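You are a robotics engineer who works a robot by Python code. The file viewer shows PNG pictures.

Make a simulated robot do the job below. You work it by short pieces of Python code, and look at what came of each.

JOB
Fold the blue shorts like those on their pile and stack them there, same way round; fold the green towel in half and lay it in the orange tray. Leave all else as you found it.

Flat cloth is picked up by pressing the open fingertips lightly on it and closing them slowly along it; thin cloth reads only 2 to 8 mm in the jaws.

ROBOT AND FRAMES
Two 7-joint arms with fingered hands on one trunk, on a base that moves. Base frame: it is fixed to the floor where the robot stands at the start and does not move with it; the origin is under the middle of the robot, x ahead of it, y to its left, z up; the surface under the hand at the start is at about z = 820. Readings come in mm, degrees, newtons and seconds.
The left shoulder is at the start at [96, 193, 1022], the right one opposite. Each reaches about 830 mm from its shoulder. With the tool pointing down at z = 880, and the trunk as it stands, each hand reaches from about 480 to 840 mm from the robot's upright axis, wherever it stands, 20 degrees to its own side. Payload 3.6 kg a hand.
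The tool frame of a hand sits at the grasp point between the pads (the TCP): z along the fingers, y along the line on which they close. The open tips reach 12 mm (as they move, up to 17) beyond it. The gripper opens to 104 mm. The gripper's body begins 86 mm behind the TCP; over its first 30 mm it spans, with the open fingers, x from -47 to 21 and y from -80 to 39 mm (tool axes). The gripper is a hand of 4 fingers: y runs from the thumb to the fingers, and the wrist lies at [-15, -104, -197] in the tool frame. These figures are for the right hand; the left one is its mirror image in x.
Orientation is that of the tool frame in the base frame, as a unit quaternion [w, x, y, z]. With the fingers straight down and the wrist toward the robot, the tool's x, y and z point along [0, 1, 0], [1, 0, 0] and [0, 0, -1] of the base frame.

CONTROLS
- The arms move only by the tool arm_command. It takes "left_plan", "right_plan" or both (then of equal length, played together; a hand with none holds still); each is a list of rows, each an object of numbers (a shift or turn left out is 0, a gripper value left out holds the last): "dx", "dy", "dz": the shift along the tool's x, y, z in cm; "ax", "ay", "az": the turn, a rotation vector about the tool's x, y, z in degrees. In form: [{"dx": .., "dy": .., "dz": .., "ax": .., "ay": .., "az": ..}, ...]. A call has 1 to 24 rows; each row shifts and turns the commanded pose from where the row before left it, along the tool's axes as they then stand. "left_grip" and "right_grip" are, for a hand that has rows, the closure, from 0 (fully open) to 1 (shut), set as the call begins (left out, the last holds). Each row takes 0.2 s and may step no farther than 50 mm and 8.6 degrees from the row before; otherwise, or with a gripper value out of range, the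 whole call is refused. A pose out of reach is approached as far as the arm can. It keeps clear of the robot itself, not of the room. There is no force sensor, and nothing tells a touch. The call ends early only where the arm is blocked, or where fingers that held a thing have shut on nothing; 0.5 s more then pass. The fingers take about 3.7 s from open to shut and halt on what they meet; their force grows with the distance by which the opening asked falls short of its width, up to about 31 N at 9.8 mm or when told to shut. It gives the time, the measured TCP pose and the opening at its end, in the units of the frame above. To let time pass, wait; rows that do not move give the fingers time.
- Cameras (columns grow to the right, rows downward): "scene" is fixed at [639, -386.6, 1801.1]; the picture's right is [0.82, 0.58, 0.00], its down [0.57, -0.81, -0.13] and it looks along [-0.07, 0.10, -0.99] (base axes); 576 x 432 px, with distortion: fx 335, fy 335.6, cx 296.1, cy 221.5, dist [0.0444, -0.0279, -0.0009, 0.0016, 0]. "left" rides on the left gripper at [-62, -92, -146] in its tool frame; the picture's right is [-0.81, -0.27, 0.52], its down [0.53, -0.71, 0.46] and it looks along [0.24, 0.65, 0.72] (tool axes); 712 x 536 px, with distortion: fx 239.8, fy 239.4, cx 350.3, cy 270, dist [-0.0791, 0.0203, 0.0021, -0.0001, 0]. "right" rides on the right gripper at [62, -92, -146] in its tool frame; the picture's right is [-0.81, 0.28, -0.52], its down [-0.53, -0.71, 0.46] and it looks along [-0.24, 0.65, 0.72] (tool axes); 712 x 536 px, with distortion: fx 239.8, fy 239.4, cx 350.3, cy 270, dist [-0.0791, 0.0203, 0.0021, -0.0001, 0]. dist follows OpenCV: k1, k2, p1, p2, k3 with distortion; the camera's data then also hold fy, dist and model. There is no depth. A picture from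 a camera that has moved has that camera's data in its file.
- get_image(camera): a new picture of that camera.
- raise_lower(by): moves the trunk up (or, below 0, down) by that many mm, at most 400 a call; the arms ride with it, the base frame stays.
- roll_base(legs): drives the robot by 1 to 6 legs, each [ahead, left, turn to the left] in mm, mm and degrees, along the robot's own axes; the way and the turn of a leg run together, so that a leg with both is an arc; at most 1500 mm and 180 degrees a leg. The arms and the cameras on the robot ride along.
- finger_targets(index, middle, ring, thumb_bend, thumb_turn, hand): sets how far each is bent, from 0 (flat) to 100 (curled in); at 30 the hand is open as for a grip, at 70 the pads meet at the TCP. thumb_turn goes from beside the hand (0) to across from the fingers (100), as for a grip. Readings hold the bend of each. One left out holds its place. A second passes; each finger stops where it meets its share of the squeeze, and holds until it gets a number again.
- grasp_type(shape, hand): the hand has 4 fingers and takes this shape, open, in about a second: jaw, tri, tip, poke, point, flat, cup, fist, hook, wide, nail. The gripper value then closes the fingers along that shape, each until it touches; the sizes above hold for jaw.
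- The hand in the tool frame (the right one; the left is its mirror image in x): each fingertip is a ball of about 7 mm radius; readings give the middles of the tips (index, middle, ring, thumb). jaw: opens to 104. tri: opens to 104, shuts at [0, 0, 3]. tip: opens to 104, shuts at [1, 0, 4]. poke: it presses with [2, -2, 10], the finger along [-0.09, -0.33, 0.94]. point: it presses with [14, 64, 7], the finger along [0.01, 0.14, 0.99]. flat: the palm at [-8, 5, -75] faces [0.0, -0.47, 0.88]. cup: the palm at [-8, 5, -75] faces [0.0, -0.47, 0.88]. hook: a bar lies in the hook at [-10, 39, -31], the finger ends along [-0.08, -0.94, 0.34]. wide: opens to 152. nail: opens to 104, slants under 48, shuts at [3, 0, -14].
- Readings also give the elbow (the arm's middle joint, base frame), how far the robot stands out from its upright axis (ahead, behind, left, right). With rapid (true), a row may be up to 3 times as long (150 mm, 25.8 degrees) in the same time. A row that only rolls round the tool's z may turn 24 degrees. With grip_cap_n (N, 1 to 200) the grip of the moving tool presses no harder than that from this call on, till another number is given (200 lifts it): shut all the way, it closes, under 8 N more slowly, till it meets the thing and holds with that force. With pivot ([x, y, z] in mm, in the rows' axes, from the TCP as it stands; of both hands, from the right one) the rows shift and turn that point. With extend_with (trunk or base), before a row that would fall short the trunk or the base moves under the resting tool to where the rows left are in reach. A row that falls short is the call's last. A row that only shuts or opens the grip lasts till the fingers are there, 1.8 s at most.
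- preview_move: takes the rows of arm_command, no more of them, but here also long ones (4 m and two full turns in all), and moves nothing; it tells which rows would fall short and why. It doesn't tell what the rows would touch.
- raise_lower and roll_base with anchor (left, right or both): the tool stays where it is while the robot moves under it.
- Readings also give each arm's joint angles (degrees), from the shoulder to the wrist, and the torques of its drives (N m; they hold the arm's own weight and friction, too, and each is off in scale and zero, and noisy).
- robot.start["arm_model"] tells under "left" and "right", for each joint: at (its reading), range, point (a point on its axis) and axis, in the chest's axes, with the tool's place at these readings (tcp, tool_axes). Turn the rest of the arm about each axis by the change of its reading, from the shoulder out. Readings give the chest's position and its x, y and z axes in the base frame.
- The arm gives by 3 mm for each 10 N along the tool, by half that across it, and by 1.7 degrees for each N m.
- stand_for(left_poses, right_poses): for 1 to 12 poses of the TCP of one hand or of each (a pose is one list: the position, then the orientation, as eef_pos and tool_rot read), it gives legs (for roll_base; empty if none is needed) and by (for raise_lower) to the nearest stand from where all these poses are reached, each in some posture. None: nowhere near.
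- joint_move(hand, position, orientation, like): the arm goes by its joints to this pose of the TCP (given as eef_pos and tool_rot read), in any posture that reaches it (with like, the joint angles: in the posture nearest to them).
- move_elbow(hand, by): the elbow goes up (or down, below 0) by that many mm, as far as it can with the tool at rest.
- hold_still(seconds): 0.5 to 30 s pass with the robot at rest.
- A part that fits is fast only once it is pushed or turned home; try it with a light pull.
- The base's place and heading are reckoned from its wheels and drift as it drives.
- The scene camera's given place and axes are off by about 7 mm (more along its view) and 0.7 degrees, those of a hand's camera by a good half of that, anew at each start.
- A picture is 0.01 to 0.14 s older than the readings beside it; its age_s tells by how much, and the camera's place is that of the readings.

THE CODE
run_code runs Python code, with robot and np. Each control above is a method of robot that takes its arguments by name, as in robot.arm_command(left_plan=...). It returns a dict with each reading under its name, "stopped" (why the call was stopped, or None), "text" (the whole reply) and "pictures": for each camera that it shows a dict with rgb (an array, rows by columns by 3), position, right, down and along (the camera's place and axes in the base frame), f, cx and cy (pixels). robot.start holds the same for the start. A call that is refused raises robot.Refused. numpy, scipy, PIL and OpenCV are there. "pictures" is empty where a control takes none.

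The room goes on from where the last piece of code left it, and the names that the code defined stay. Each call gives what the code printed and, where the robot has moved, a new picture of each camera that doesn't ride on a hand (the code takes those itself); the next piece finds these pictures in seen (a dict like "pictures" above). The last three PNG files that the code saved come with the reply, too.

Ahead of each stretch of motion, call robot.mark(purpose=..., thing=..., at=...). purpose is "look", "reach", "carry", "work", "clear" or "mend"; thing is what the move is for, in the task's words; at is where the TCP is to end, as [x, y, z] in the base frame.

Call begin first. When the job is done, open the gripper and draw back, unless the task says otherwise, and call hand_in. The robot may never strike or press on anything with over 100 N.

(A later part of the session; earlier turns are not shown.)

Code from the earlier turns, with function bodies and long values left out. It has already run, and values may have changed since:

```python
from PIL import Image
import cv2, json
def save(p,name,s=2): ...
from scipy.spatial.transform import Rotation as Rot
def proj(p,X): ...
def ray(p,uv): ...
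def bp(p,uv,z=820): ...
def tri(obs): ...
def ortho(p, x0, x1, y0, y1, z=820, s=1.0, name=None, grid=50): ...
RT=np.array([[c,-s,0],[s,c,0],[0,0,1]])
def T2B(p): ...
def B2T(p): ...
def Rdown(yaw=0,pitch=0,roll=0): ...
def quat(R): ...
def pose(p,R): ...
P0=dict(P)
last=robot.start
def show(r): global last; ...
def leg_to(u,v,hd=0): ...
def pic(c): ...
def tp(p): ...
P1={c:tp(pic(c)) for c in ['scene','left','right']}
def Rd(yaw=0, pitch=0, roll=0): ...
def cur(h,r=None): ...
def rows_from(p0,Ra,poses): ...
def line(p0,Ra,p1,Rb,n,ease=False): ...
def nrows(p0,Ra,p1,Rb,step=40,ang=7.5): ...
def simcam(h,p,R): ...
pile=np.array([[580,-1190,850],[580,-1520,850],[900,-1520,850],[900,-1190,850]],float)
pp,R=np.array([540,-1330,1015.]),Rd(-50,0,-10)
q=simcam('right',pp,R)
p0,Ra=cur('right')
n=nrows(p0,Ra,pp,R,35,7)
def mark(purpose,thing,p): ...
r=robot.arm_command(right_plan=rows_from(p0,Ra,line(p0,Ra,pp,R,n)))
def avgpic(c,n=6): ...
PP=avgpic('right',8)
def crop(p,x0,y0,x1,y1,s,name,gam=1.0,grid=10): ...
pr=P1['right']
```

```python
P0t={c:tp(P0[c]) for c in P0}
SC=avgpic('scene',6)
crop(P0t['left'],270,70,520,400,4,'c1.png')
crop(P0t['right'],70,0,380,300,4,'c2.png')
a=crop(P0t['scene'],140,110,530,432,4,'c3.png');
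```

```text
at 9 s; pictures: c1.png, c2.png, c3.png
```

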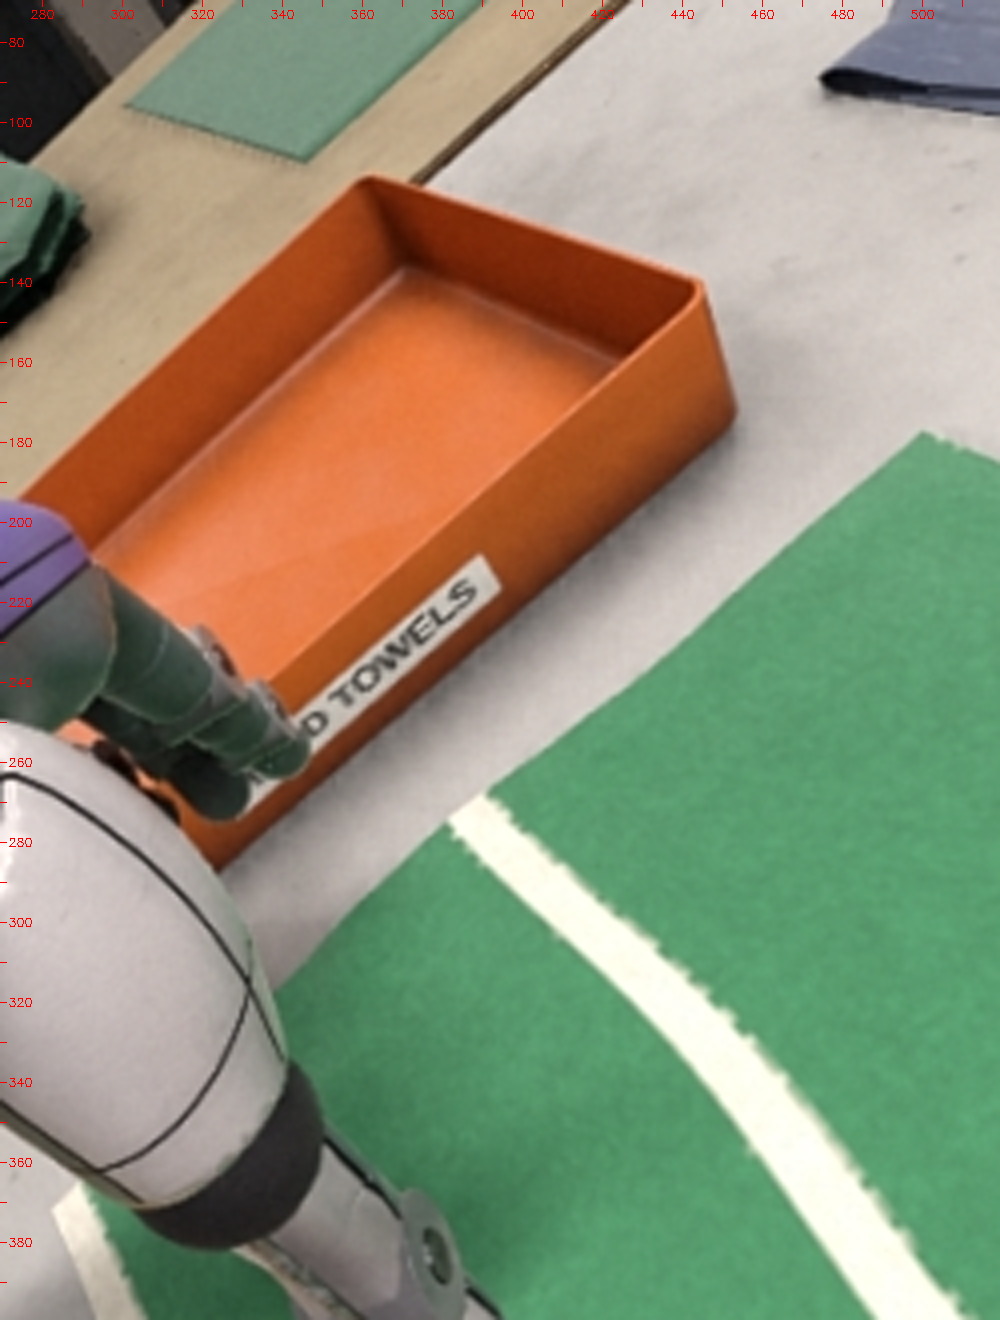

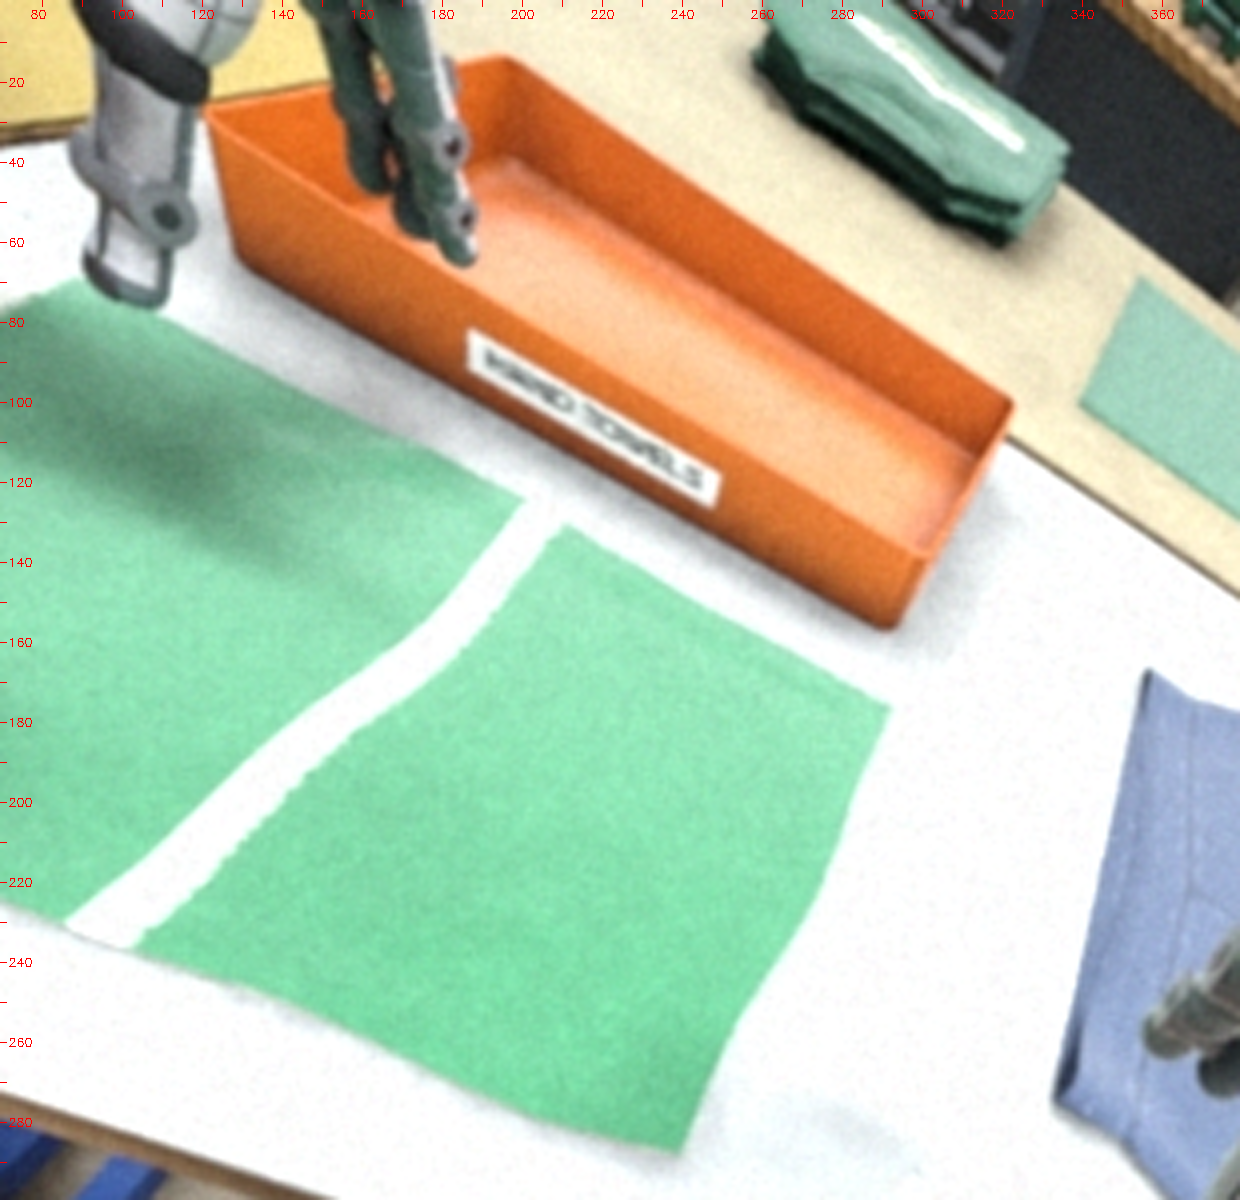

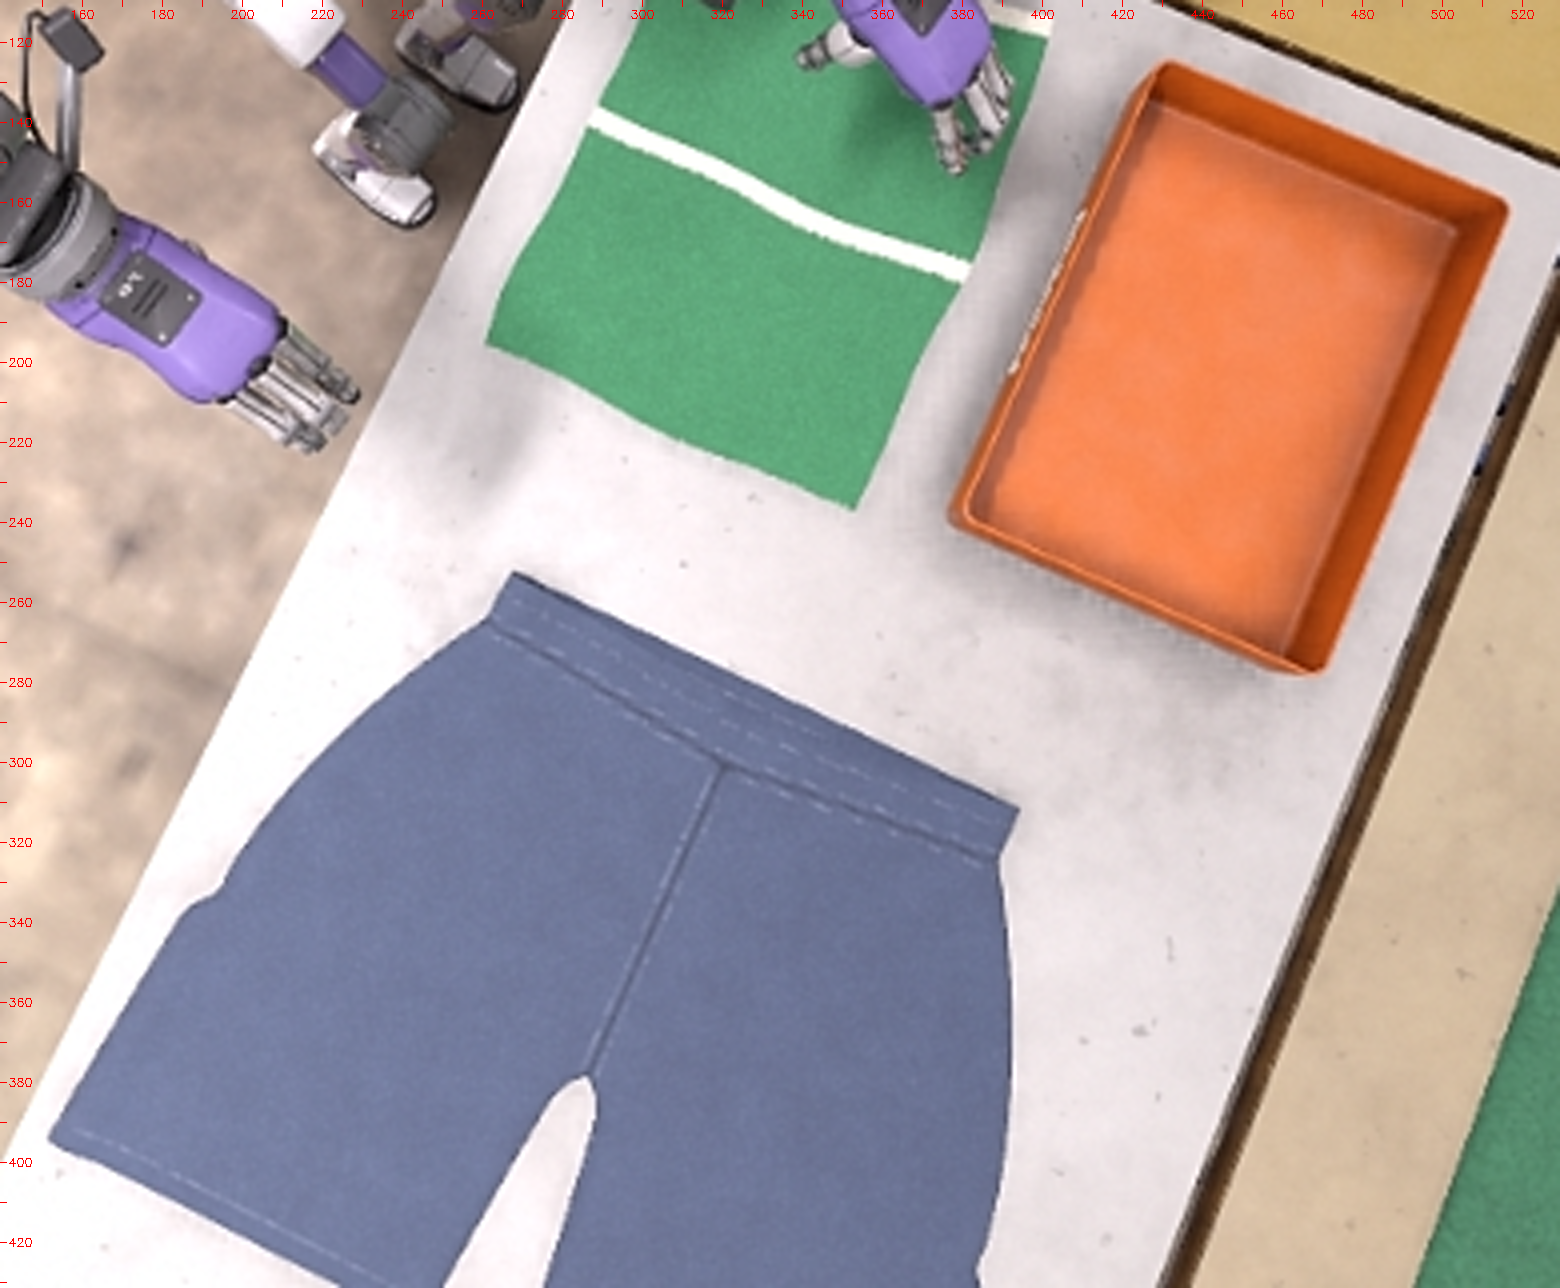

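```python
from scipy.optimize import least_squares
views={'S':(P0t['scene'],'scene',None),'L0':(P0t['left'],'left',0),'R0':(P0t['right'],'right',0),'L1':(P1['left'],'left',1),'R1':(P1['right'],'right',1),'PP':(PP,'right',1)}
# name: (height above table or None, {view:uv})
OBS={
'crotch':(3,{'L1':(423.5,375.5),'R1':(142,151),'S':(286,378)}),
'fho':(4,{'L1':(432.3,143),'R1':(311.3,146.3)}),
'fhi':(3,{'L1':(575.3,255),'R1':(253,204)}),
'nhi':(3,{'L1':(649.7,312.6),'R1':(231,226.5)}),
'nho':(3,{'R1':(56,405.5),'S':(151.5,394.3)}),
'sA':(0,{'L1':(556.5,177.5),'R1':(299.5,198.7)}),
'sB':(0,{'L1':(576.3,228.8),'R1':(268.5,205.5)}),
'sC':(0,{'L1':(707,167.5),'R1':(317.8,247.5)}),
'sD':(0,{'PP':(309,348.3),'R1':(421.6,392.2)}),
'sE':(0,{'R1':(161.3,361.3),'S':(165.5,421.3)}),
'tfr':(2,{'L0':(500.3,177.3),'R0':(292.5,176),'S':(353.2,237.2)}),
'tnr':(2,{'R0':(240,288.3),'S':(260.8,195.5)}),
'st1':(2,{'L0':(390.5,267.5),'R0':(210.8,130),'S':(380,180.3)}),
'st2':(2,{'L0':(381.5,275),'R0':(201,124),'S':(382,175.3)}),
'st3':(2,{'R0':(102.5,236.8),'S':(286.3,140.8)}),
'st4':(2,{'R0':(85,230.5),'S':(288.7,135.8)}),
'wf':(6,{'L0':(474.5,89),'R0':(356.5,166.3),'S':(394.3,311.5)}),
'wn':(4,{'R0':(333,275),'S':(267.8,252.3)}),
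'lab1':(None,{'L0':(389.3,208),'R0':(249.5,117.5)}),
'lab2':(None,{'L0':(394.7,217.3),'R0':(248.3,126.3)}),
'shirt':(2,{'L0':(345.7,110),'R0':(339.3,100),'S':(532.3,327.3)}),
'shirt2':(2,{'L0':(301,96),'R0':(354.5,68.3)}),
'p1':(None,{'PP':(336,301.5),'R1':(458.5,379.7)}),
'p2':(None,{'PP':(334,311.3),'R1':(452,386.5)}),
'p3':(None,{'PP':(105,297.3),'R1':(356,277.5)}),
'p4':(None,{'PP':(109.5,302),'R1':(353.8,281.5)}),
'p5':(None,{'PP':(76.5,290),'R1':(348.7,268.8)}),
'p6':(None,{'PP':(84,294.7),'R1':(347.5,273)}),
'p7':(None,{'PP':(99,152.5),'R1':(384,223)}),
'wbm':(4,{'L1':(266.5,450),'S':(320.5,301.3)}),
}
def corr(p,x,drift=None):
    q=dict(p); M=np.array([p['right'],p['down'],p['along']]).T
    pos=p['position']+M@x[:3]; M=M@Rot.from_rotvec(x[3:6],degrees=True).as_matrix()
    if drift is not None:
        Rz=Rot.from_euler('z',drift[2],degrees=True).as_matrix(); c0=np.array([104,-760,0.])
        pos=Rz@(pos-c0)+c0+np.array([drift[0],drift[1],0]); M=Rz@M
    q['position']=pos;q['right'],q['down'],q['along']=M.T; return q
def solve(OBS,views):
    names=list(OBS)
    X0=[]
    for n in names:
        v=list(OBS[n][1])[0]; X0.append(bp(views[v][0],[OBS[n][1][v]],825)[0])
    x0=np.concatenate([np.zeros(21),[820],np.ravel(X0)])
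    def res(x,det=False):
        cam={'scene':x[:6],'left':x[6:12],'right':x[12:18]}; dr=x[18:21]; zt=x[21]; X=x[22:].reshape(-1,3)
        # frame of stand 1 is the reference
        V={k:corr(p,cam[c],dr if st!=1 else None) if st!=None else corr(p,cam[c],dr) for k,(p,c,st) in views.items()}
        r=[x[:3]/[5,5,8],x[3:6]/0.5,x[6:9]/2.5,x[9:12]/0.3,x[12:15]/2.5,x[15:18]/0.3,dr/[8,8,0.5],[(zt-820)/4]]
        for n,Xi in zip(names,X):
            h,o=OBS[n]
            if h is not None: r.append([(Xi[2]-zt-h)/(0.3 if h==0 else 1.5)])
            es=[(proj(V[v],Xi)-uv) for v,uv in o.items()]
            r+= [e/0.5 for e in es]
            if det: print(n,Xi.round(1),[e.round(1) for e in es])
        return np.concatenate(r)
    s=least_squares(res,x0,loss='soft_l1'); res(s.x,True)
    cov=np.linalg.inv(s.jac.T@s.jac); print(s.x[:22].round(2),'sd z',np.sqrt(cov[21,21])); return s.x
xs=solve(OBS,views)
CAM={'scene':xs[:6],'left':xs[6:12],'right':xs[12:18]}; DR=xs[18:21]; ZT=xs[21]
```

```text
crotch [ 653.2 -781.9  825. ] [array([ 0.3, -0.1]), array([-0.7, -0.3]), array([0.4, 0.7])]
fho [ 968.3 -968.8  831. ] [array([-0.1,  0.4]), array([0.8, 0.3])]
fhi [ 688.  -970.3  827.6] [array([-0. , -0.1]), array([-0.2,  0.1])]
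nhi [ 620.1 -971.1  827.1] [array([0., 0.]), array([ 0. , -0.1])]
nho [ 339.7 -972.2  828.7] [array([0.1, 0.1]), array([ 0.1, -0.5])]
sA [  778.8 -1028.6   824.4] [array([0. , 0.1]), array([ 0.2, -0.2])]
sB [ 711.7 -992.7  824.5] [array([-0. ,  0.3]), array([ 0.9, -0.1])]
sC [  704.9 -1098.7   824.3] [array([ 0.1, -0.3]), array([-3.9, -9.1])]
sD [  531.3 -1414.4   824.4] [array([0.1, 0. ]), array([-0.1, -0.1])]
sE [  406.6 -1019.6   824.4] [array([-0.1, -0. ]), array([-0. ,  0.3])]
tfr [ 658.3 -351.   828.5] [array([-0.3,  0.2]), array([0.8, 0.4]), array([-0.4, -0.1])]
tnr [ 364.1 -355.2  826.3] [array([ 0., -0.]), array([-0.1, -0. ])]
st1 [ 662.3 -165.1  826.5] [array([0.2, 0. ]), array([-0.3, -0.2]), array([0.2, 0.4])]
st2 [ 660.4 -148.3  829. ] [array([-0.2,  0.4]), array([0.9, 0.5]), array([ 0.1, -0.2])]
st3 [ 360.4 -174.1  826.5] [array([-0.1, -0. ]), array([0. , 0.3])]
st4 [ 359.8 -155.4  826.6] [array([0.1, 0.1]), array([ 0.1, -0.2])]
wf [ 845.4 -491.3  830.6] [array([-0.1,  0.2]), array([ 0.2, -0.2]), array([-0.4,  0.1])]
wn [ 456.5 -495.1  828.5] [array([0.1, 0.1]), array([ 0.2, -0.1])]
lab1 [ 714.3 -217.4  864.5] [array([-0., -0.]), array([-0.1,  0. ])]
lab2 [ 717.7 -217.7  841.1] [array([-0.1, -0.3]), array([-0.5,  0.3])]
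shirt [1200.5 -365.6  826. ] [array([ 0.1, -0.3]), array([-0.1,  0. ]), array([ 0.1, -0.1])]
shirt2 [1678.8 -360.5  826.2] [array([ 0.1, -0.2]), array([-0.1, -0.2])]
p1 [  582.9 -1490.    846. ] [array([ 0.2, -0. ]), array([-0.1, -0.1])]
p2 [  570.2 -1489.1   831.3] [array([-0.,  0.]), array([0., 0.])]
p3 [  659.7 -1203.5   846.8] [array([-0.1, -0.1]), array([0.1, 0.4])]
p4 [  659.3 -1206.6   834.1] [array([-0.1, -0. ]), array([0.1, 0.2])]
p5 [  675.5 -1185.6   838.8] [array([-0., -0.]), array([0. , 0.1])]
p6 [  674.5 -1189.8   827.8] [array([0., 0.]), array([-0. , -0.1])]
p7 [  860.8 -1223.7   845.8] [array([-0., -0.]), array([0. , 0.1])]
wbm [ 648.1 -554.4  828.8] [array([ 0. , -0.2]), array([-0.7, -0.4])]
[-3.3100e+00 -3.3000e-01  7.0900e+00 -5.0000e-02 -4.0000e-01  3.0000e-01
 -6.4000e-01  1.7500e+00  8.3400e+00  2.0000e-02  8.0000e-02  1.2000e-01
  1.1100e+00  1.2800e+00 -6.5900e+00 -1.1000e-01 -8.0000e-02  9.0000e-02
 -2.8200e+00  8.5000e-01  7.0000e-01  8.2444e+02] sd z 3.8711623872563035
at 9 s; pictures: none, as the robot has not moved
```

```python
OBS.pop('sC')
xs=solve(OBS,views)
CAM={'scene':xs[:6],'left':xs[6:12],'right':xs[12:18]}; DR=xs[18:21]; ZT=xs[21]
ims=[]
st0=robot.start
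for cam,h,box in [('left','left',(300,220,420,440)),('right','right',(295,220,415,440)),('right','left',(80,0,200,220))]:
    q=corr(P0t[cam],CAM[cam]); p,R=cur(h,st0); s=4.5
    im=crop(P0t[cam],*box,s,None,0.7)
    for t in st0[h+'_fingertips']:
        X=p+R@np.array(t); uv=proj(q,X); rad=7/np.linalg.norm(X-q['position'])*240
        cv2.circle(im,(int((uv[0]-box[0]+.5)*s),int((uv[1]-box[1]+.5)*s)),int(rad*s),(255,255,0),1)
    ims.append(im)
Image.fromarray(np.hstack(ims)).save('c1.png')
```

```text
crotch [ 653.9 -781.4  825.1] [array([ 0.2, -0. ]), array([-0.4, -0.3]), array([0.5, 0.7])]
fho [ 968.8 -968.1  830.8] [array([-0.2,  0.4]), array([0.6, 0.3])]
fhi [ 688.8 -969.5  827.2] [array([ 0. , -0.2]), array([-0.3,  0.1])]
nhi [ 621.  -970.4  826.5] [array([0., 0.]), array([ 0. , -0.2])]
nho [ 339.7 -971.8  828.6] [array([0.1, 0.1]), array([ 0. , -0.5])]
sA [  779.3 -1027.5   824.4] [array([ 0.1, -0. ]), array([-0.1, -0.3])]
sB [ 712.2 -991.7  824.4] [array([0. , 0.3]), array([ 0.6, -0.3])]
sD [  531.6 -1414.5   824.4] [array([0.1, 0. ]), array([-0.1, -0.1])]
sE [  406.7 -1019.3   824.4] [array([-0.1, -0. ]), array([-0. ,  0.3])]
tfr [ 659.5 -350.1  828.1] [array([-0.3,  0.2]), array([0.6, 0.4]), array([-0.3, -0.1])]
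tnr [ 364.8 -354.4  826.3] [array([-0., -0.]), array([-0.1,  0. ])]
st1 [ 663.5 -164.4  826.5] [array([0.2, 0. ]), array([-0.3, -0.2]), array([0.2, 0.4])]
st2 [ 661.5 -147.6  829.2] [array([-0.3,  0.4]), array([0.9, 0.5]), array([ 0.1, -0.1])]
st3 [ 361.3 -173.   826.5] [array([-0.1, -0. ]), array([0. , 0.3])]
st4 [ 360.6 -154.3  826.6] [array([0.1, 0.1]), array([ 0.1, -0.2])]
wf [ 846.6 -490.8  830.1] [array([-0.1, -0. ]), array([ 0.1, -0.1]), array([-0.3,  0.1])]
wn [ 457.2 -494.5  828.5] [array([0.1, 0.1]), array([ 0.1, -0.1])]
lab1 [ 715.2 -216.8  864.6] [array([-0. , -0.1]), array([-0.1,  0.1])]
lab2 [ 718.7 -217.1  841.1] [array([-0.1, -0.3]), array([-0.5,  0.3])]
shirt [1202.  -365.5  826.1] [array([ 0.1, -0.2]), array([-0.1,  0. ]), array([ 0.1, -0.1])]
shirt2 [1682.8 -361.2  826.2] [array([ 0.2, -0.1]), array([-0.1, -0.2])]
p1 [  583.3 -1490.2   845.9] [array([ 0.1, -0. ]), array([-0.1, -0.1])]
p2 [  570.5 -1489.2   831.2] [array([-0.,  0.]), array([0., 0.])]
p3 [  660.  -1203.3   846.8] [array([-0.1, -0.1]), array([0.1, 0.4])]
p4 [  659.6 -1206.4   834.2] [array([-0.1, -0. ]), array([0. , 0.2])]
p5 [  675.9 -1185.4   838.8] [array([-0., -0.]), array([0. , 0.1])]
p6 [  674.9 -1189.6   827.8] [array([0., 0.]), array([-0. , -0.1])]
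p7 [  861.3 -1223.5   845.8] [array([-0., -0.]), array([0. , 0.1])]
wbm [ 649.  -553.9  828.8] [array([ 0. , -0.2]), array([-0.7, -0.4])]
[-2.9100e+00 -5.3000e-01  6.2400e+00 -6.0000e-02 -3.9000e-01  2.9000e-01
 -3.0000e-01  1.7000e+00  9.2900e+00  4.0000e-02 -6.0000e-02  1.7000e-01
  1.1800e+00  1.0300e+00 -6.8400e+00 -1.0000e-01 -9.0000e-02  1.0000e-01
 -2.8900e+00  1.7600e+00  6.3000e-01  8.2442e+02] sd z 3.903340942215835
at 9 s; pictures: c1.png
```

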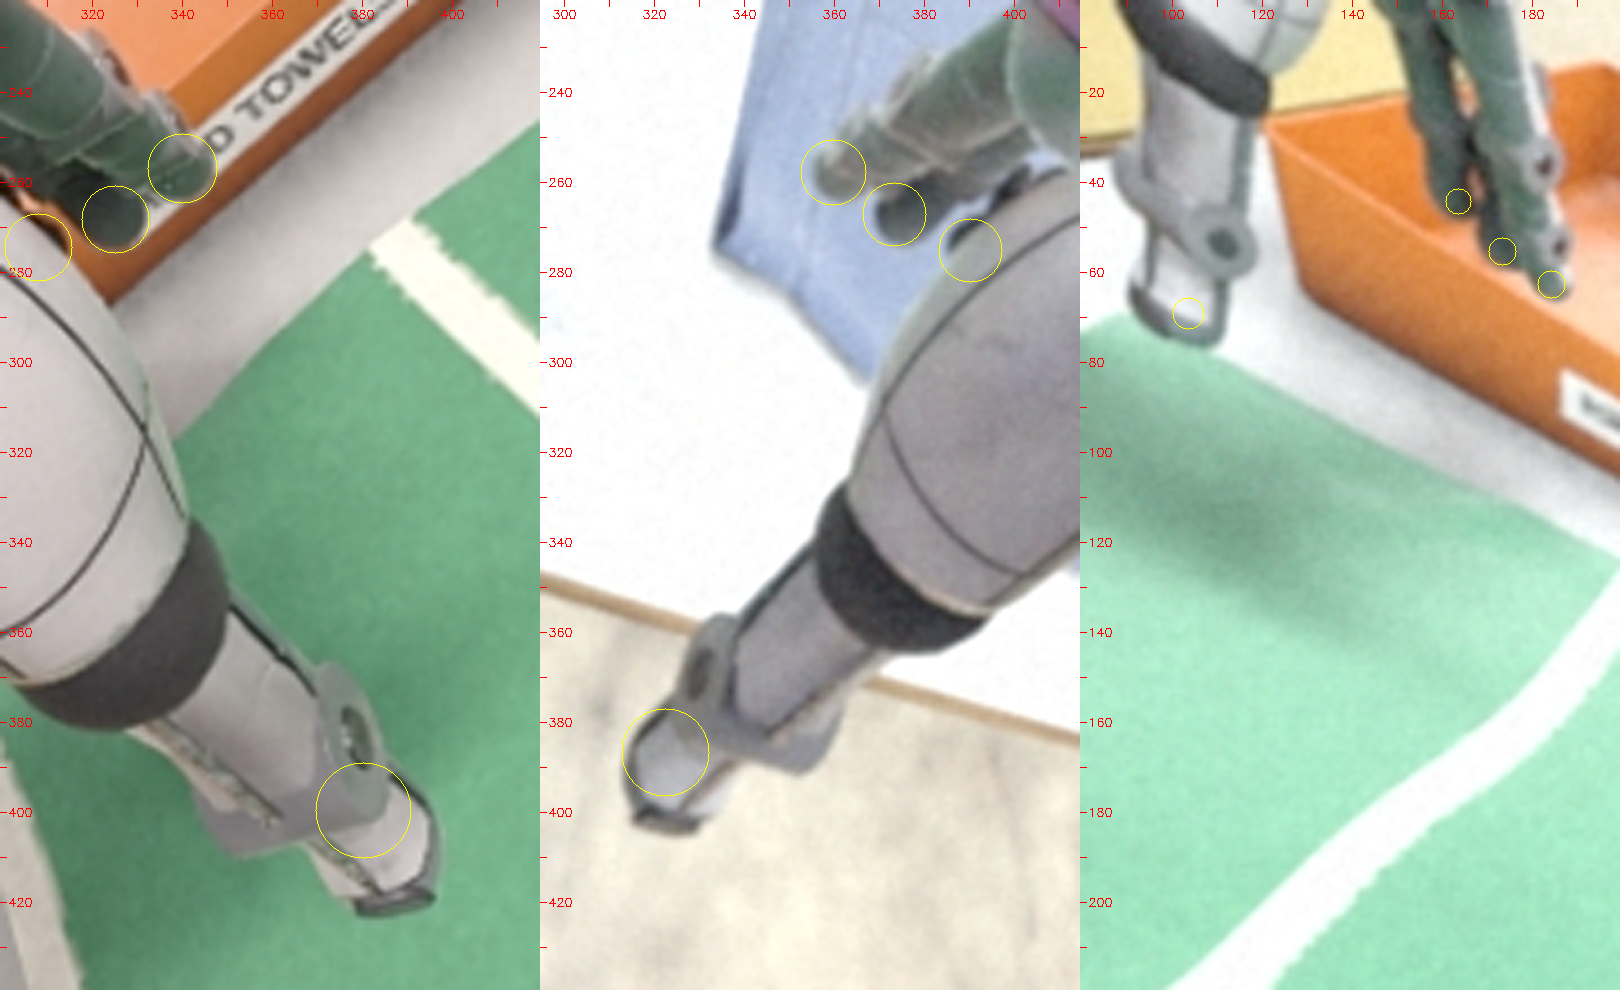

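```python
AM=robot.start['arm_model']
CH_R=np.array(robot.start['chest axes']).T; CH_P=np.array(robot.start['chest position'])-np.array([-2.2,-1.9,0])
def fk(h,q):
    m=AM[h]; R=np.eye(3); t=np.zeros(3); pts=[];axs=[]
    for i in range(7):
        a=np.array(m['axis'][i]);p=np.array(m['point'][i])
        pts.append(R@p+t); axs.append(R@a)
        Ri=Rot.from_rotvec(a/np.linalg.norm(a)*np.radians(q[i]-m['at'][i])).as_matrix()
        t=t+R@(p-Ri@p); R=R@Ri
    return R@np.array(m['tcp'])+t, R@np.array(m['tool_axes']).T, np.array(pts),np.array(axs)
def chest(stand):
    Rz=Rot.from_euler('z',stand[2],degrees=True).as_matrix()
    return np.array([stand[0],stand[1],0])+Rz@CH_P, Rz@CH_R
def ik(h,p,R,stand,q0,it=60):
    cp,cR=chest(stand); pl=cR.T@(np.array(p,float)-cp); Rl=cR.T@R
    rg=np.array(AM[h]['range']); q=np.array(q0,float); mid=rg.mean(1); half=(rg[:,1]-rg[:,0])/2
    for k in range(it):
        x,Rx,pts,axs=fk(h,q)
        e=np.concatenate([(pl-x)/200,Rot.from_matrix(Rl@Rx.T).as_rotvec()])
        J=np.vstack([np.cross(axs,x-pts).T/200,axs.T])
        Ji=J.T@np.linalg.inv(J@J.T+1e-3*np.eye(6))
        g=-((q-mid)/half)**5*0.15 if k<it-10 else np.zeros(7)
        dq=Ji@e+(np.eye(7)-Ji@J)@g
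        dq*=min(1,0.3/max(1e-9,np.abs(dq).max()))
        q=np.clip(q+np.degrees(dq),rg[:,0]+1,rg[:,1]-1)
    x,Rx,pts,axs=fk(h,q)
    err=np.linalg.norm(pl-x)+3*np.degrees(Rot.from_matrix(Rl@Rx.T).magnitude())
    marg=np.minimum(q-rg[:,0],rg[:,1]-q)
    return q,err,marg.min(),cp+cR@pts[3]
def rep(nm,h,p,R,stand,q0=None):
    q,e,m,el=ik(h,p,R,stand,q0 if q0 is not None else last[h+'_joint angles'])
    print(nm,h,'err %.1f marg %.0f'%(e,m),q.round(),'elb',el.round()); return q
x,R,_,_=fk('right',last['right_joint angles']); cp,cR=chest((104.5,-759.9,0.28)); print(cp+cR@x)
for ub in [104,30,-40,-100]:
    st=(ub,-760,0); print('--',st)
    for yw in [0,40]:
        rep('near%d'%yw,'left',[480,-520,838],Rd(-yw),st); rep('near%d'%yw,'right',[365,-945,838],Rd(yw),st)
for ub in [104,150,200]:
    st=(ub,-760,0); print('--',st)
    for pt in [0,25]:
        rep('far%d'%pt,'left',[820,-520,845],Rd(0,pt),st); rep('far%d'%pt,'right',[940,-945,845],Rd(0,pt),st)
for st in [(170,-560,-45),(170,-480,-55),(190,-520,-45),(190,-600,-35),(190,-450,-65)]:
    print('--',st)
    rep('s2','left',[915,-772,842],Rd(-90),st); rep('s2','right',[675,-772,842],Rd(-90),st)
```

```text
[  542.53729396 -1330.36438161  1015.22510408]
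-- (104, -760, 0)
near0 left err 129.9 marg 1 [102.  93. -62. 143.  60. -75.  68.] elb [ 214. -253. 1031.]
near0 right err 396.0 marg 1 [135. 146. -84. 143.  78. -66.  40.] elb [  -38. -1149.   989.]
near40 left err 10.0 marg 1 [100.  99. -62. 143.  89. -51.   8.] elb [ 190. -253. 1043.]
near40 right err 297.5 marg 1 [120. 138. -78. 143. 102. -49.  -7.] elb [   -9. -1180.  1052.]
-- (30, -760, 0)
near0 left err 0.0 marg 3 [108.  78. -67. 141.  59. -79.  64.] elb [ 216. -265. 1004.]
near0 right err 284.8 marg 1 [ 60. 111. -18. 143.  61. -65.  87.] elb [  113. -1245.  1127.]
near40 left err 0.0 marg 14 [102.  84. -61. 130.  87. -58.   6.] elb [ 187. -258. 1010.]
near40 right err 146.5 marg 1 [ 76. 104. -38. 143.  81. -46.  25.] elb [  109. -1258.  1082.]
-- (-40, -760, 0)
near0 left err 0.0 marg 18 [111.  69. -69. 126.  58. -78.  57.] elb [ 193. -284.  994.]
near0 right err 97.3 marg 1 [  2. 117.  34. 143.  57. -65.  93.] elb [  167. -1221.  1138.]
near40 left err 0.0 marg 29 [105.  72. -62. 115.  86. -62.   1.] elb [ 176. -277.  989.]
near40 right err 0.0 marg 1 [ 72.  76. -27. 143.  77. -69.  21.] elb [  129. -1251.   966.]
-- (-100, -760, 0)
near0 left err 0.0 marg 31 [113.  61. -70. 113.  58. -76.  51.] elb [ 171. -306.  989.]
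near0 right err 0.0 marg 4 [ -9. 122.  43. 140.  59. -62.  88.] elb [  143. -1205.  1133.]
near40 left err 0.0 marg 44 [108.  62. -62. 100.  86. -65.  -5.] elb [ 162. -302.  979.]
near40 right err 0.0 marg 14 [ -2. 115.  33. 130.  86. -36.  22.] elb [  107. -1228.  1120.]
-- (104, -760, 0)
far0 left err 0.0 marg 45 [117.  40. -68.  73.  59. -70.  32.] elb [ 457. -387.  987.]
far0 right err 219.6 marg 1 [-47. 146.  76.  41.  86. -53.  26.] elb [  476. -1102.  1044.]
far25 left err 0.0 marg 48 [106.  52. -68.  96.  31. -52.  55.] elb [ 407. -338.  954.]
far25 right err 105.4 marg 1 [-51. 146.  75.  57.  47. -32.  62.] elb [  477. -1102.  1025.]
-- (150, -760, 0)
far0 left err 0.0 marg 42 [115.  48. -69.  88.  59. -73.  39.] elb [ 476. -353.  987.]
far0 right err 163.9 marg 1 [-48. 146.  80.  46.  82. -55.  29.] elb [  522. -1101.  1043.]
far25 left err 0.0 marg 36 [104.  58. -69. 108.  28. -56.  61.] elb [ 425. -314.  959.]
far25 right err 3.0 marg 1 [-44. 146.  65.  74.  39. -36.  78.] elb [  520. -1103.  1053.]
-- (200, -760, 0)
far0 left err 0.0 marg 40 [114.  55. -70. 102.  59. -75.  46.] elb [ 496. -324.  989.]
far0 right err 37.7 marg 1 [-42. 146.  73.  65.  80. -54.  41.] elb [  570. -1102.  1064.]
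far25 left err 0.0 marg 24 [102.  65. -69. 120.  26. -60.  67.] elb [ 444. -294.  966.]
far25 right err 0.0 marg 7 [-39. 140.  61.  90.  32. -42.  88.] elb [  548. -1133.  1070.]
-- (170, -560, -45)
s2 left err 0.0 marg 36 [116.  45. -56.  43.  94. -79. -52.] elb [ 688. -515.  993.]
s2 right err 535.5 marg 1 [ -45.  146.   85.  100.   85. -114.  163.] elb [  191. -1063.  1060.]
-- (170, -480, -55)
s2 left err 0.0 marg 36 [117.  49. -55.  38.  92. -77. -51.] elb [ 693. -507.  998.]
s2 right err 591.1 marg 1 [ -45.  146.   85.   99.   80. -114.  154.] elb [ 103. -980. 1056.]
-- (190, -520, -45)
s2 left err 0.0 marg 39 [116.  42. -57.  46.  92. -76. -47.] elb [ 706. -490.  990.]
s2 right err 476.1 marg 1 [ -45.  146.   85.  100.   82. -114.  155.] elb [  211. -1023.  1058.]
-- (190, -600, -35)
s2 left err 0.0 marg 37 [116.  37. -58.  47.  94. -78. -50.] elb [ 694. -508.  989.]
s2 right err 436.8 marg 1 [ -44.  146.   84.  102.   88. -114.  166.] elb [  298. -1092.  1063.]
-- (190, -450, -65)
s2 left err 0.0 marg 42 [109.  66. -54.  53.  97. -73. -43.] elb [ 719. -475.  993.]
s2 right err 657.0 marg 1 [ -45.  146.   86.  104.   80. -113.  157.] elb [  38. -930. 1059.]
at 9 s; pictures: none, as the robot has not moved
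```

```python
Q0=[112,55,-68,100,60,-72,40]
for ub in [104,30,-40,-80]:
    for vb in [-760,-700]:
        st=(ub,vb,0); print('--',st)
        for yw in [0,40]:
            rep('near%d'%yw,'left',[480,-520,838],Rd(-yw),st,Q0); rep('near%d'%yw,'right',[365,-945,838],Rd(yw),st,Q0)
for ub in [104,150,200]:
    st=(ub,-760,0); print('--',st)
    for yw in [0,40]:
      for pt in [0,25]:
        rep('far%d %d'%(pt,yw),'right',[940,-945,845],Rd(yw,pt),st,Q0)
for st in [(170,-560,-45),(170,-480,-55),(190,-520,-45),(190,-600,-35),(190,-450,-65)]:
    print('--',st)
    rep('s2','left',[915,-772,842],Rd(-90),st,Q0); rep('s2','right',[675,-772,842],Rd(-90),st,Q0)
```

```text
-- (104, -760, 0)
near0 left err 130.1 marg 1 [ 99.  94. -58. 143.  60. -75.  69.] elb [ 214. -253. 1033.]
near0 right err 395.6 marg 1 [135. 146. -83. 143.  79. -65.  40.] elb [  -38. -1149.   991.]
near40 left err 10.0 marg 1 [ 98.  99. -60. 143.  89. -51.   8.] elb [ 190. -253. 1045.]
near40 right err 297.0 marg 1 [121. 138. -78. 143. 102. -50.  -7.] elb [   -9. -1180.  1051.]
-- (104, -700, 0)
near0 left err 140.3 marg 1 [113.  74. -71. 143.  57. -91.  82.] elb [ 312. -212. 1004.]
near0 right err 307.5 marg 1 [129. 146. -83. 143.  80. -59.  31.] elb [  -40. -1089.  1018.]
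near40 left err 59.9 marg 1 [101.  86. -59. 143.  77. -60.  27.] elb [ 253. -196. 1013.]
near40 right err 180.9 marg 1 [118. 135. -80. 143. 106. -50. -18.] elb [    6. -1132.  1057.]
-- (30, -760, 0)
near0 left err 0.0 marg 3 [106.  78. -64. 141.  59. -79.  63.] elb [ 217. -265. 1001.]
near0 right err 246.6 marg 1 [103.  92. -60. 143.  59. -84.  81.] elb [  148. -1263.  1029.]
near40 left err 0.0 marg 14 [100.  84. -59. 130.  87. -58.   6.] elb [ 187. -258. 1009.]
near40 right err 141.0 marg 1 [ 99. 100. -59. 143.  81. -52.  24.] elb [  111. -1263.  1047.]
-- (30, -700, 0)
near0 left err 0.0 marg 1 [115.  65. -74. 143.  56. -88.  75.] elb [ 282. -233.  999.]
near0 right err 227.0 marg 1 [102. 114. -63. 143.  63. -62.  64.] elb [   40. -1186.  1078.]
near40 left err 0.0 marg 10 [104.  74. -61. 134.  77. -64.  21.] elb [ 237. -213.  990.]
near40 right err 72.8 marg 1 [100. 111. -64. 143.  94. -45.   2.] elb [   58. -1192.  1071.]
-- (-40, -760, 0)
near0 left err 0.0 marg 18 [109.  69. -67. 126.  58. -78.  57.] elb [ 193. -284.  991.]
near0 right err 82.5 marg 1 [113.  72. -71. 143.  57. -89.  78.] elb [  178. -1240.  1001.]
near40 left err 0.0 marg 29 [104.  72. -60. 115.  86. -63.   1.] elb [ 176. -277.  987.]
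near40 right err 0.0 marg 1 [101.  82. -60. 143.  78. -61.  23.] elb [  125. -1256.  1006.]
-- (-40, -700, 0)
near0 left err 0.0 marg 16 [115.  59. -74. 128.  55. -84.  67.] elb [ 241. -252.  992.]
near0 right err 64.6 marg 1 [101.  88. -60. 143.  60. -76.  65.] elb [   97. -1202.  1019.]
near40 left err 0.0 marg 25 [106.  64. -63. 119.  78. -66.  13.] elb [ 213. -237.  978.]
near40 right err 0.0 marg 6 [ 98.  94. -59. 138.  90. -53.   5.] elb [   68. -1204.  1033.]
-- (-80, -760, 0)
near0 left err 0.0 marg 27 [111.  63. -68. 117.  58. -77.  53.] elb [ 179. -299.  986.]
near0 right err 7.4 marg 1 [114.  68. -72. 143.  56. -87.  74.] elb [  160. -1229.   998.]
near40 left err 0.0 marg 39 [106.  65. -61. 105.  86. -65.  -3.] elb [ 167. -293.  979.]
near40 right err 0.0 marg 9 [103.  76. -61. 135.  79. -63.  19.] elb [  116. -1247.   994.]
-- (-80, -700, 0)
near0 left err 0.0 marg 25 [115.  55. -73. 119.  55. -82.  62.] elb [ 218. -266.  989.]
near0 right err 0.0 marg 2 [104.  81. -63. 142.  59. -78.  62.] elb [   94. -1194.  1005.]
near40 left err 0.0 marg 35 [108.  58. -63. 109.  79. -66.   8.] elb [ 198. -253.  974.]
near40 right err 0.0 marg 14 [100.  86. -59. 130.  89. -57.   4.] elb [   66. -1200.  1014.]
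-- (104, -760, 0)
far0 0 right err 40.8 marg 1 [127.   2. -72.   3.  70. -54.   2.] elb [ 515. -933. 1030.]
far25 0 right err 0.0 marg 47 [111.  24. -62.  54.  33. -43.  37.] elb [  490. -1055.   953.]
far0 40 right err 81.6 marg 1 [126.   6. -62.   3.  88. -65. -50.] elb [ 516. -960. 1030.]
far25 40 right err 0.0 marg 27 [116.  18. -52.  29.  82. -44. -51.] elb [  504. -1026.   980.]
-- (150, -760, 0)
far0 0 right err 0.0 marg 35 [121.  17. -64.  37.  56. -65.  18.] elb [  554. -1016.  1004.]
far25 0 right err 0.0 marg 56 [107.  33. -63.  74.  29. -51.  46.] elb [  512. -1100.   940.]
far0 40 right err 28.2 marg 1 [127.   8. -60.   3.  87. -67. -50.] elb [ 561. -968. 1038.]
far25 40 right err 0.0 marg 56 [110.  33. -59.  60.  75. -43. -28.] elb [  516. -1099.   954.]
-- (200, -760, 0)
far0 0 right err 0.0 marg 44 [117.  30. -67.  65.  55. -71.  33.] elb [  580. -1083.   986.]
far25 0 right err 0.0 marg 54 [104.  41. -64.  90.  26. -57.  54.] elb [  536. -1136.   935.]
far0 40 right err 0.0 marg 43 [118.  26. -59.  45.  81. -69. -27.] elb [  588. -1066.   991.]
far25 40 right err 0.0 marg 63 [107.  43. -62.  79.  68. -43. -14.] elb [  534. -1145.   950.]
-- (170, -560, -45)
s2 left err 0.0 marg 36 [116.  45. -55.  43.  93. -79. -52.] elb [ 688. -516.  992.]
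s2 right err 86.9 marg 1 [ 134.  -22.  -96.   55.   71. -108.  124.] elb [ 402. -858. 1055.]
-- (170, -480, -55)
s2 left err 0.0 marg 36 [116.  48. -53.  38.  91. -77. -51.] elb [ 693. -508.  997.]
s2 right err 161.5 marg 1 [ 131.  -22.  -92.   45.   61. -104.  110.] elb [ 347. -815. 1040.]
-- (190, -520, -45)
s2 left err 0.0 marg 38 [115.  42. -56.  46.  91. -77. -47.] elb [ 706. -491.  989.]
s2 right err 0.0 marg 2 [ 138.  -21. -100.   65.   76. -105.  126.] elb [ 418. -823. 1071.]
-- (190, -600, -35)
s2 left err 0.0 marg 36 [116.  37. -57.  47.  93. -79. -50.] elb [ 693. -509.  988.]
s2 right err 0.0 marg 5 [ 142.  -18. -104.   72.   87. -107.  140.] elb [ 461. -871. 1092.]
-- (190, -450, -65)
s2 left err 0.0 marg 41 [108.  65. -52.  53.  96. -74. -43.] elb [ 719. -475.  990.]
s2 right err 237.8 marg 1 [ 131.  -22.  -91.   45.   59. -102.  106.] elb [ 307. -811. 1041.]
at 9 s; pictures: none, as the robot has not moved
```

```python
def cpic(c,n=3):
    q=avgpic(c,n); return corr(q,CAM[c],DR if c=='scene' else None)
ZT=824.
cS0=corr(P0t['scene'],CAM['scene'],DR); cR1=corr(P1['right'],CAM['right']); cL1=corr(P1['left'],CAM['left']); cPP=corr(PP,CAM['right'])
a=ortho(cS0,290,1020,-1020,-450,z=828,s=1.4); b=ortho(cR1,290,1020,-1020,-450,z=828,s=1.4)
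Image.fromarray(np.hstack([a,b])).save('c1.png')
st=(-80,-745,0)
qr=rep('near','right',[374,-942,838],Rd(38),st,Q0); ql=rep('near','left',[486,-530,838],Rd(-50),st,Q0)
for st in [(-80,-745,0),(185,-745,0)]:
    rep('top','right',[600,-935,1040],Rd(5),st,qr); rep('top','left',[625,-540,950],Rd(-5),st,ql)
rep('far','right',[905,-930,850],Rd(-38),st,Q0); rep('far','left',[800,-550,850],Rd(50),st,Q0);
```

```text
near right err 0.0 marg 11 [103.  77. -60. 133.  79. -63.  19.] elb [  112. -1234.   995.]
near left err 0.0 marg 43 [106.  60. -61. 101.  90. -67. -13.] elb [ 189. -292.  973.]
top right err 0.0 marg 25 [138.  34. -65.  70.  69. -90.  27.] elb [  286. -1086.  1085.]
top left err 0.0 marg 34 [127.  36. -65.  72.  65. -81.  27.] elb [ 287. -390. 1036.]
top right err 0.0 marg 11 [ 145.   62.  -59.  131.   94. -104.   63.] elb [  437. -1200.  1089.]
top left err 0.0 marg 6 [129.  69. -62. 138.  80. -93.  61.] elb [ 418. -268. 1040.]
far right err 0.0 marg 25 [123.  25. -78.  67.  47. -90.  76.] elb [  578. -1042.  1010.]
far left err 0.0 marg 14 [ 133.   37.  -94.   96.   60. -101.  106.] elb [ 550. -387. 1049.]
at 9 s; pictures: c1.png
```

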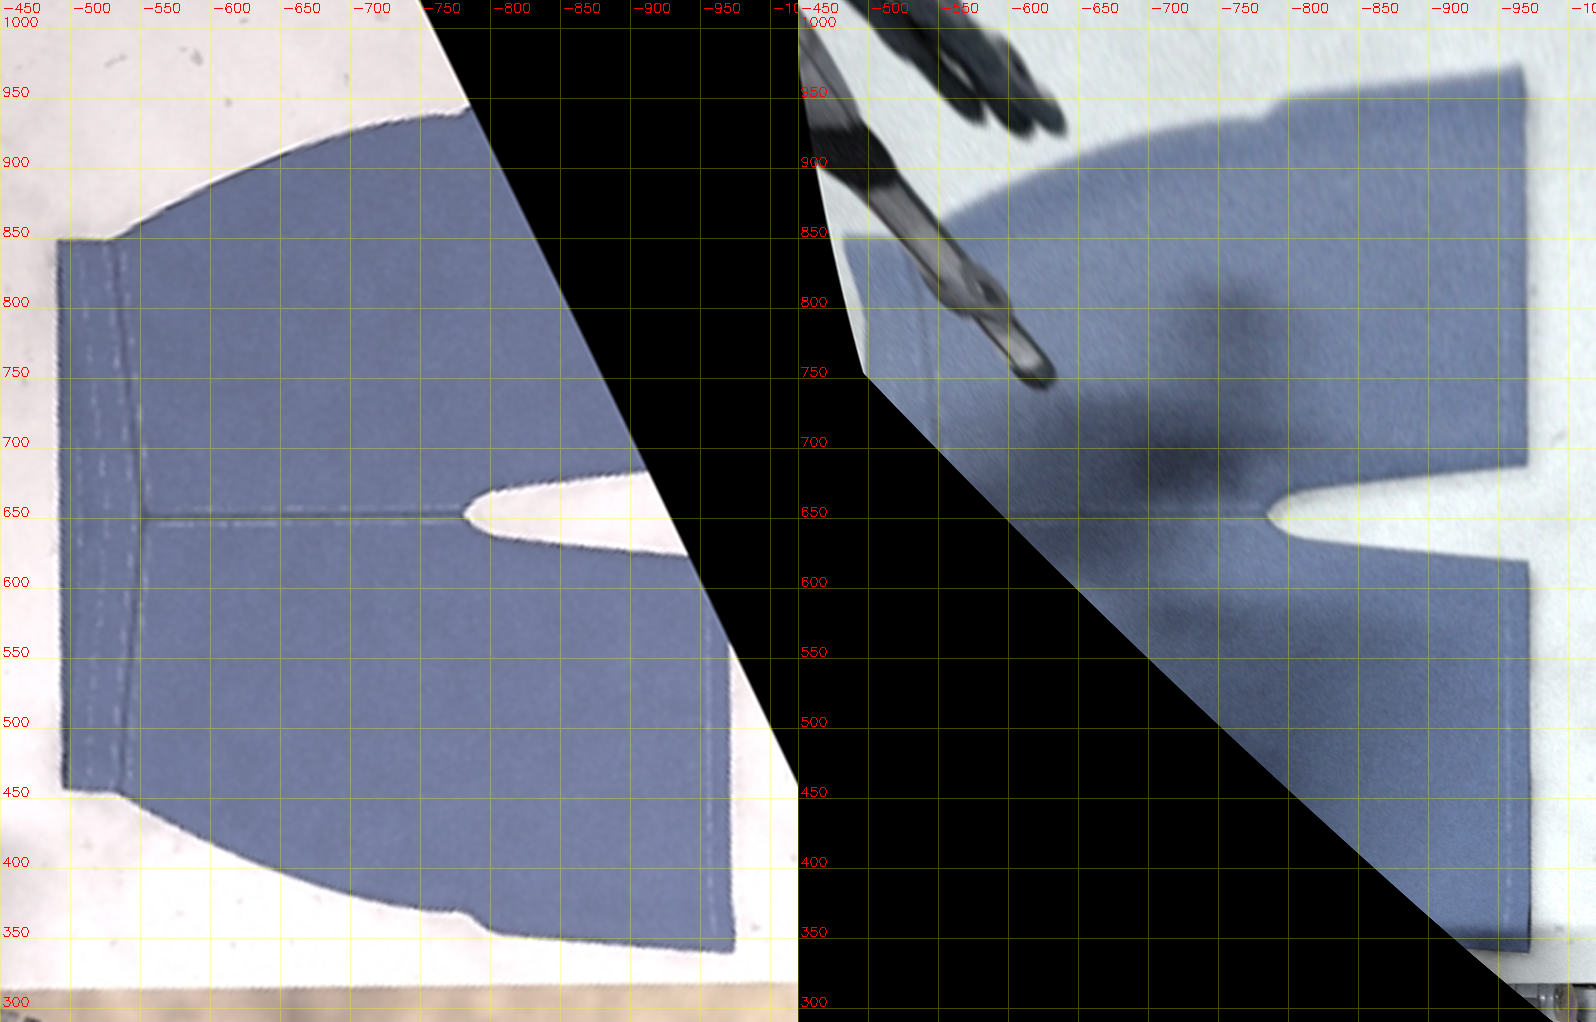

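```python
def qB(R): return quat(RT@R)
def fl(x): return [float(v) for v in x]
pL=np.array([488,-526,868.]); RL=Rd(-45); pR=np.array([374,-943.5,868.]); RR=Rd(38)
mark('reach','blue shorts',pR)
r=robot.roll_base(legs=[leg_to(-80,-745)]); show(r)
r=robot.joint_move(hand='right',position=fl(T2B(pR+[5,-10,70])),orientation=fl(qB(RR)),like=fl(qr)); show(r)
CMD={}
def both(Lp,Rp,**kw):
    a={}
    for h,ps in [('left',Lp),('right',Rp)]:
        if ps:
            p0,Ra=CMD.get(h) or cur(h); a[h+'_plan']=rows_from(p0,Ra,ps)
    if kw.pop('preview',False): return print(robot.preview_move(**a)['text'])
    r=robot.arm_command(**a,**kw); show(r)
    for h,ps in [('left',Lp),('right',Rp)]:
        if ps:
            CMD[h]=(np.array(ps[-1][0],float),ps[-1][1]); p,R=cur(h)
            print(h,'err',(p-CMD[h][0]).round(1),Rot.from_matrix(CMD[h][1].T@R).as_rotvec(degrees=True).round(2),'bend',r[h+'_bend'],'tips',r[h+'_fingertips'])
            if r['stopped']: CMD.pop(h)
    return r
def at(h): return CMD.get(h) or cur(h)
if not r['stopped']:
    n=9
    r=both(line(*cur('left'),pL,RL,n,True),line(*cur('right'),pR,RR,n,True),left_grip=0.55,right_grip=0.55)
    H={c:cpic(c) for c in ['left','right']}
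    save(H['left'],'left.png');save(H['right'],'right.png')
```

```text
t 11.3 stopped None
left [ 501.  -767.6  953.4] [-0.001, 0.639, 0.769, -0.001] w 103.8 j [132.3, 16.4, -73.1, 94.6, 60.3, -98.4, 71.4] tq [16.26, 0.32, 5.95, 0.49, -0.61, 0.25, 0.04] elb [ 319. -489. 1059.]
right [  355.6 -1317.7  1014.6] [0.084, 0.903, 0.421, -0.023] w 103.8 j [52.1, 131.7, -20.3, 103.4, 87.1, -59.2, 60.4] tq [5.2, 8.97, 4.52, -4.04, -0.43, 0.21, 0.05] elb [   -9. -1177.  1222.]
base [ -81.9 -748.3] 0.18 chest [  -0. -745. 1034.] [-249.0, 287.0] [660.0, 290.0, 320.0, 650.0]
t 13.8 stopped None
left [ 500.4 -767.7  953.6] [-0.001, 0.639, 0.769, -0.001] w 103.8 j [132.2, 16.4, -73.1, 94.6, 60.2, -98.4, 71.4] tq [16.21, 1.4, 6.07, 0.55, -0.59, 0.24, 0.07] elb [ 319. -489. 1059.]
right [ 378.6 -953.6  937.7] [0.0, 0.356, 0.935, 0.0] w 103.8 j [111.7, 72.2, -48.6, 126.2, 92.3, -78.8, 16.1] tq [9.17, 2.19, 5.01, -1.09, -0.03, 0.49, 0.09] elb [  134. -1227.  1011.]
base [ -82.2 -748.3] 0.18 chest [-1.000e+00 -7.450e+02  1.034e+03] [-249.0, 287.0] [660.0, 290.0, 320.0, 560.0]
t 16.1 stopped None
left [ 488.4 -525.2  867.8] [0.001, 0.887, 0.461, 0.002] w 46.2 j [111.8, 60.4, -62.3, 100.8, 90.1, -68.7, -7.8] tq [13.3, 2.28, 6.33, 1.49, 0.07, 0.58, 0.1] elb [ 187. -293.  989.]
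right [ 374.  -943.7  868.1] [-0.001, 0.358, 0.934, 0.0] w 47.1 j [101.7, 75.1, -52.6, 131.6, 82.9, -68.5, 18.2] tq [9.47, 2.74, 4.96, -0.04, -0.15, 0.38, 0.09] elb [  118. -1233.   994.]
base [ -82.3 -748.3] 0.18 chest [-1.000e+00 -7.450e+02  1.034e+03] [-249.0, 287.0] [640.0, 290.0, 520.0, 560.0]
left err [ 0.4  0.8 -0.2] [-0.21  0.15  0.29] bend [52.0, 52.0, 52.0, 53.0, 100.0] tips [[-5.5, 30.1, 3.9], [10.9, 30.3, 3.5], [26.7, 31.4, -0.5], [0.2, -31.1, 3.4]]
right err [-0.  -0.2  0.1] [0.04 0.11 0.16] bend [52.0, 52.0, 52.0, 52.0, 100.0] tips [[6.1, 30.6, 4.4], [-10.6, 31.2, 4.2], [-26.9, 30.9, -0.1], [-0.3, -31.0, 4.2]]
at 16 s; pictures: scene, left.png, right.png
```

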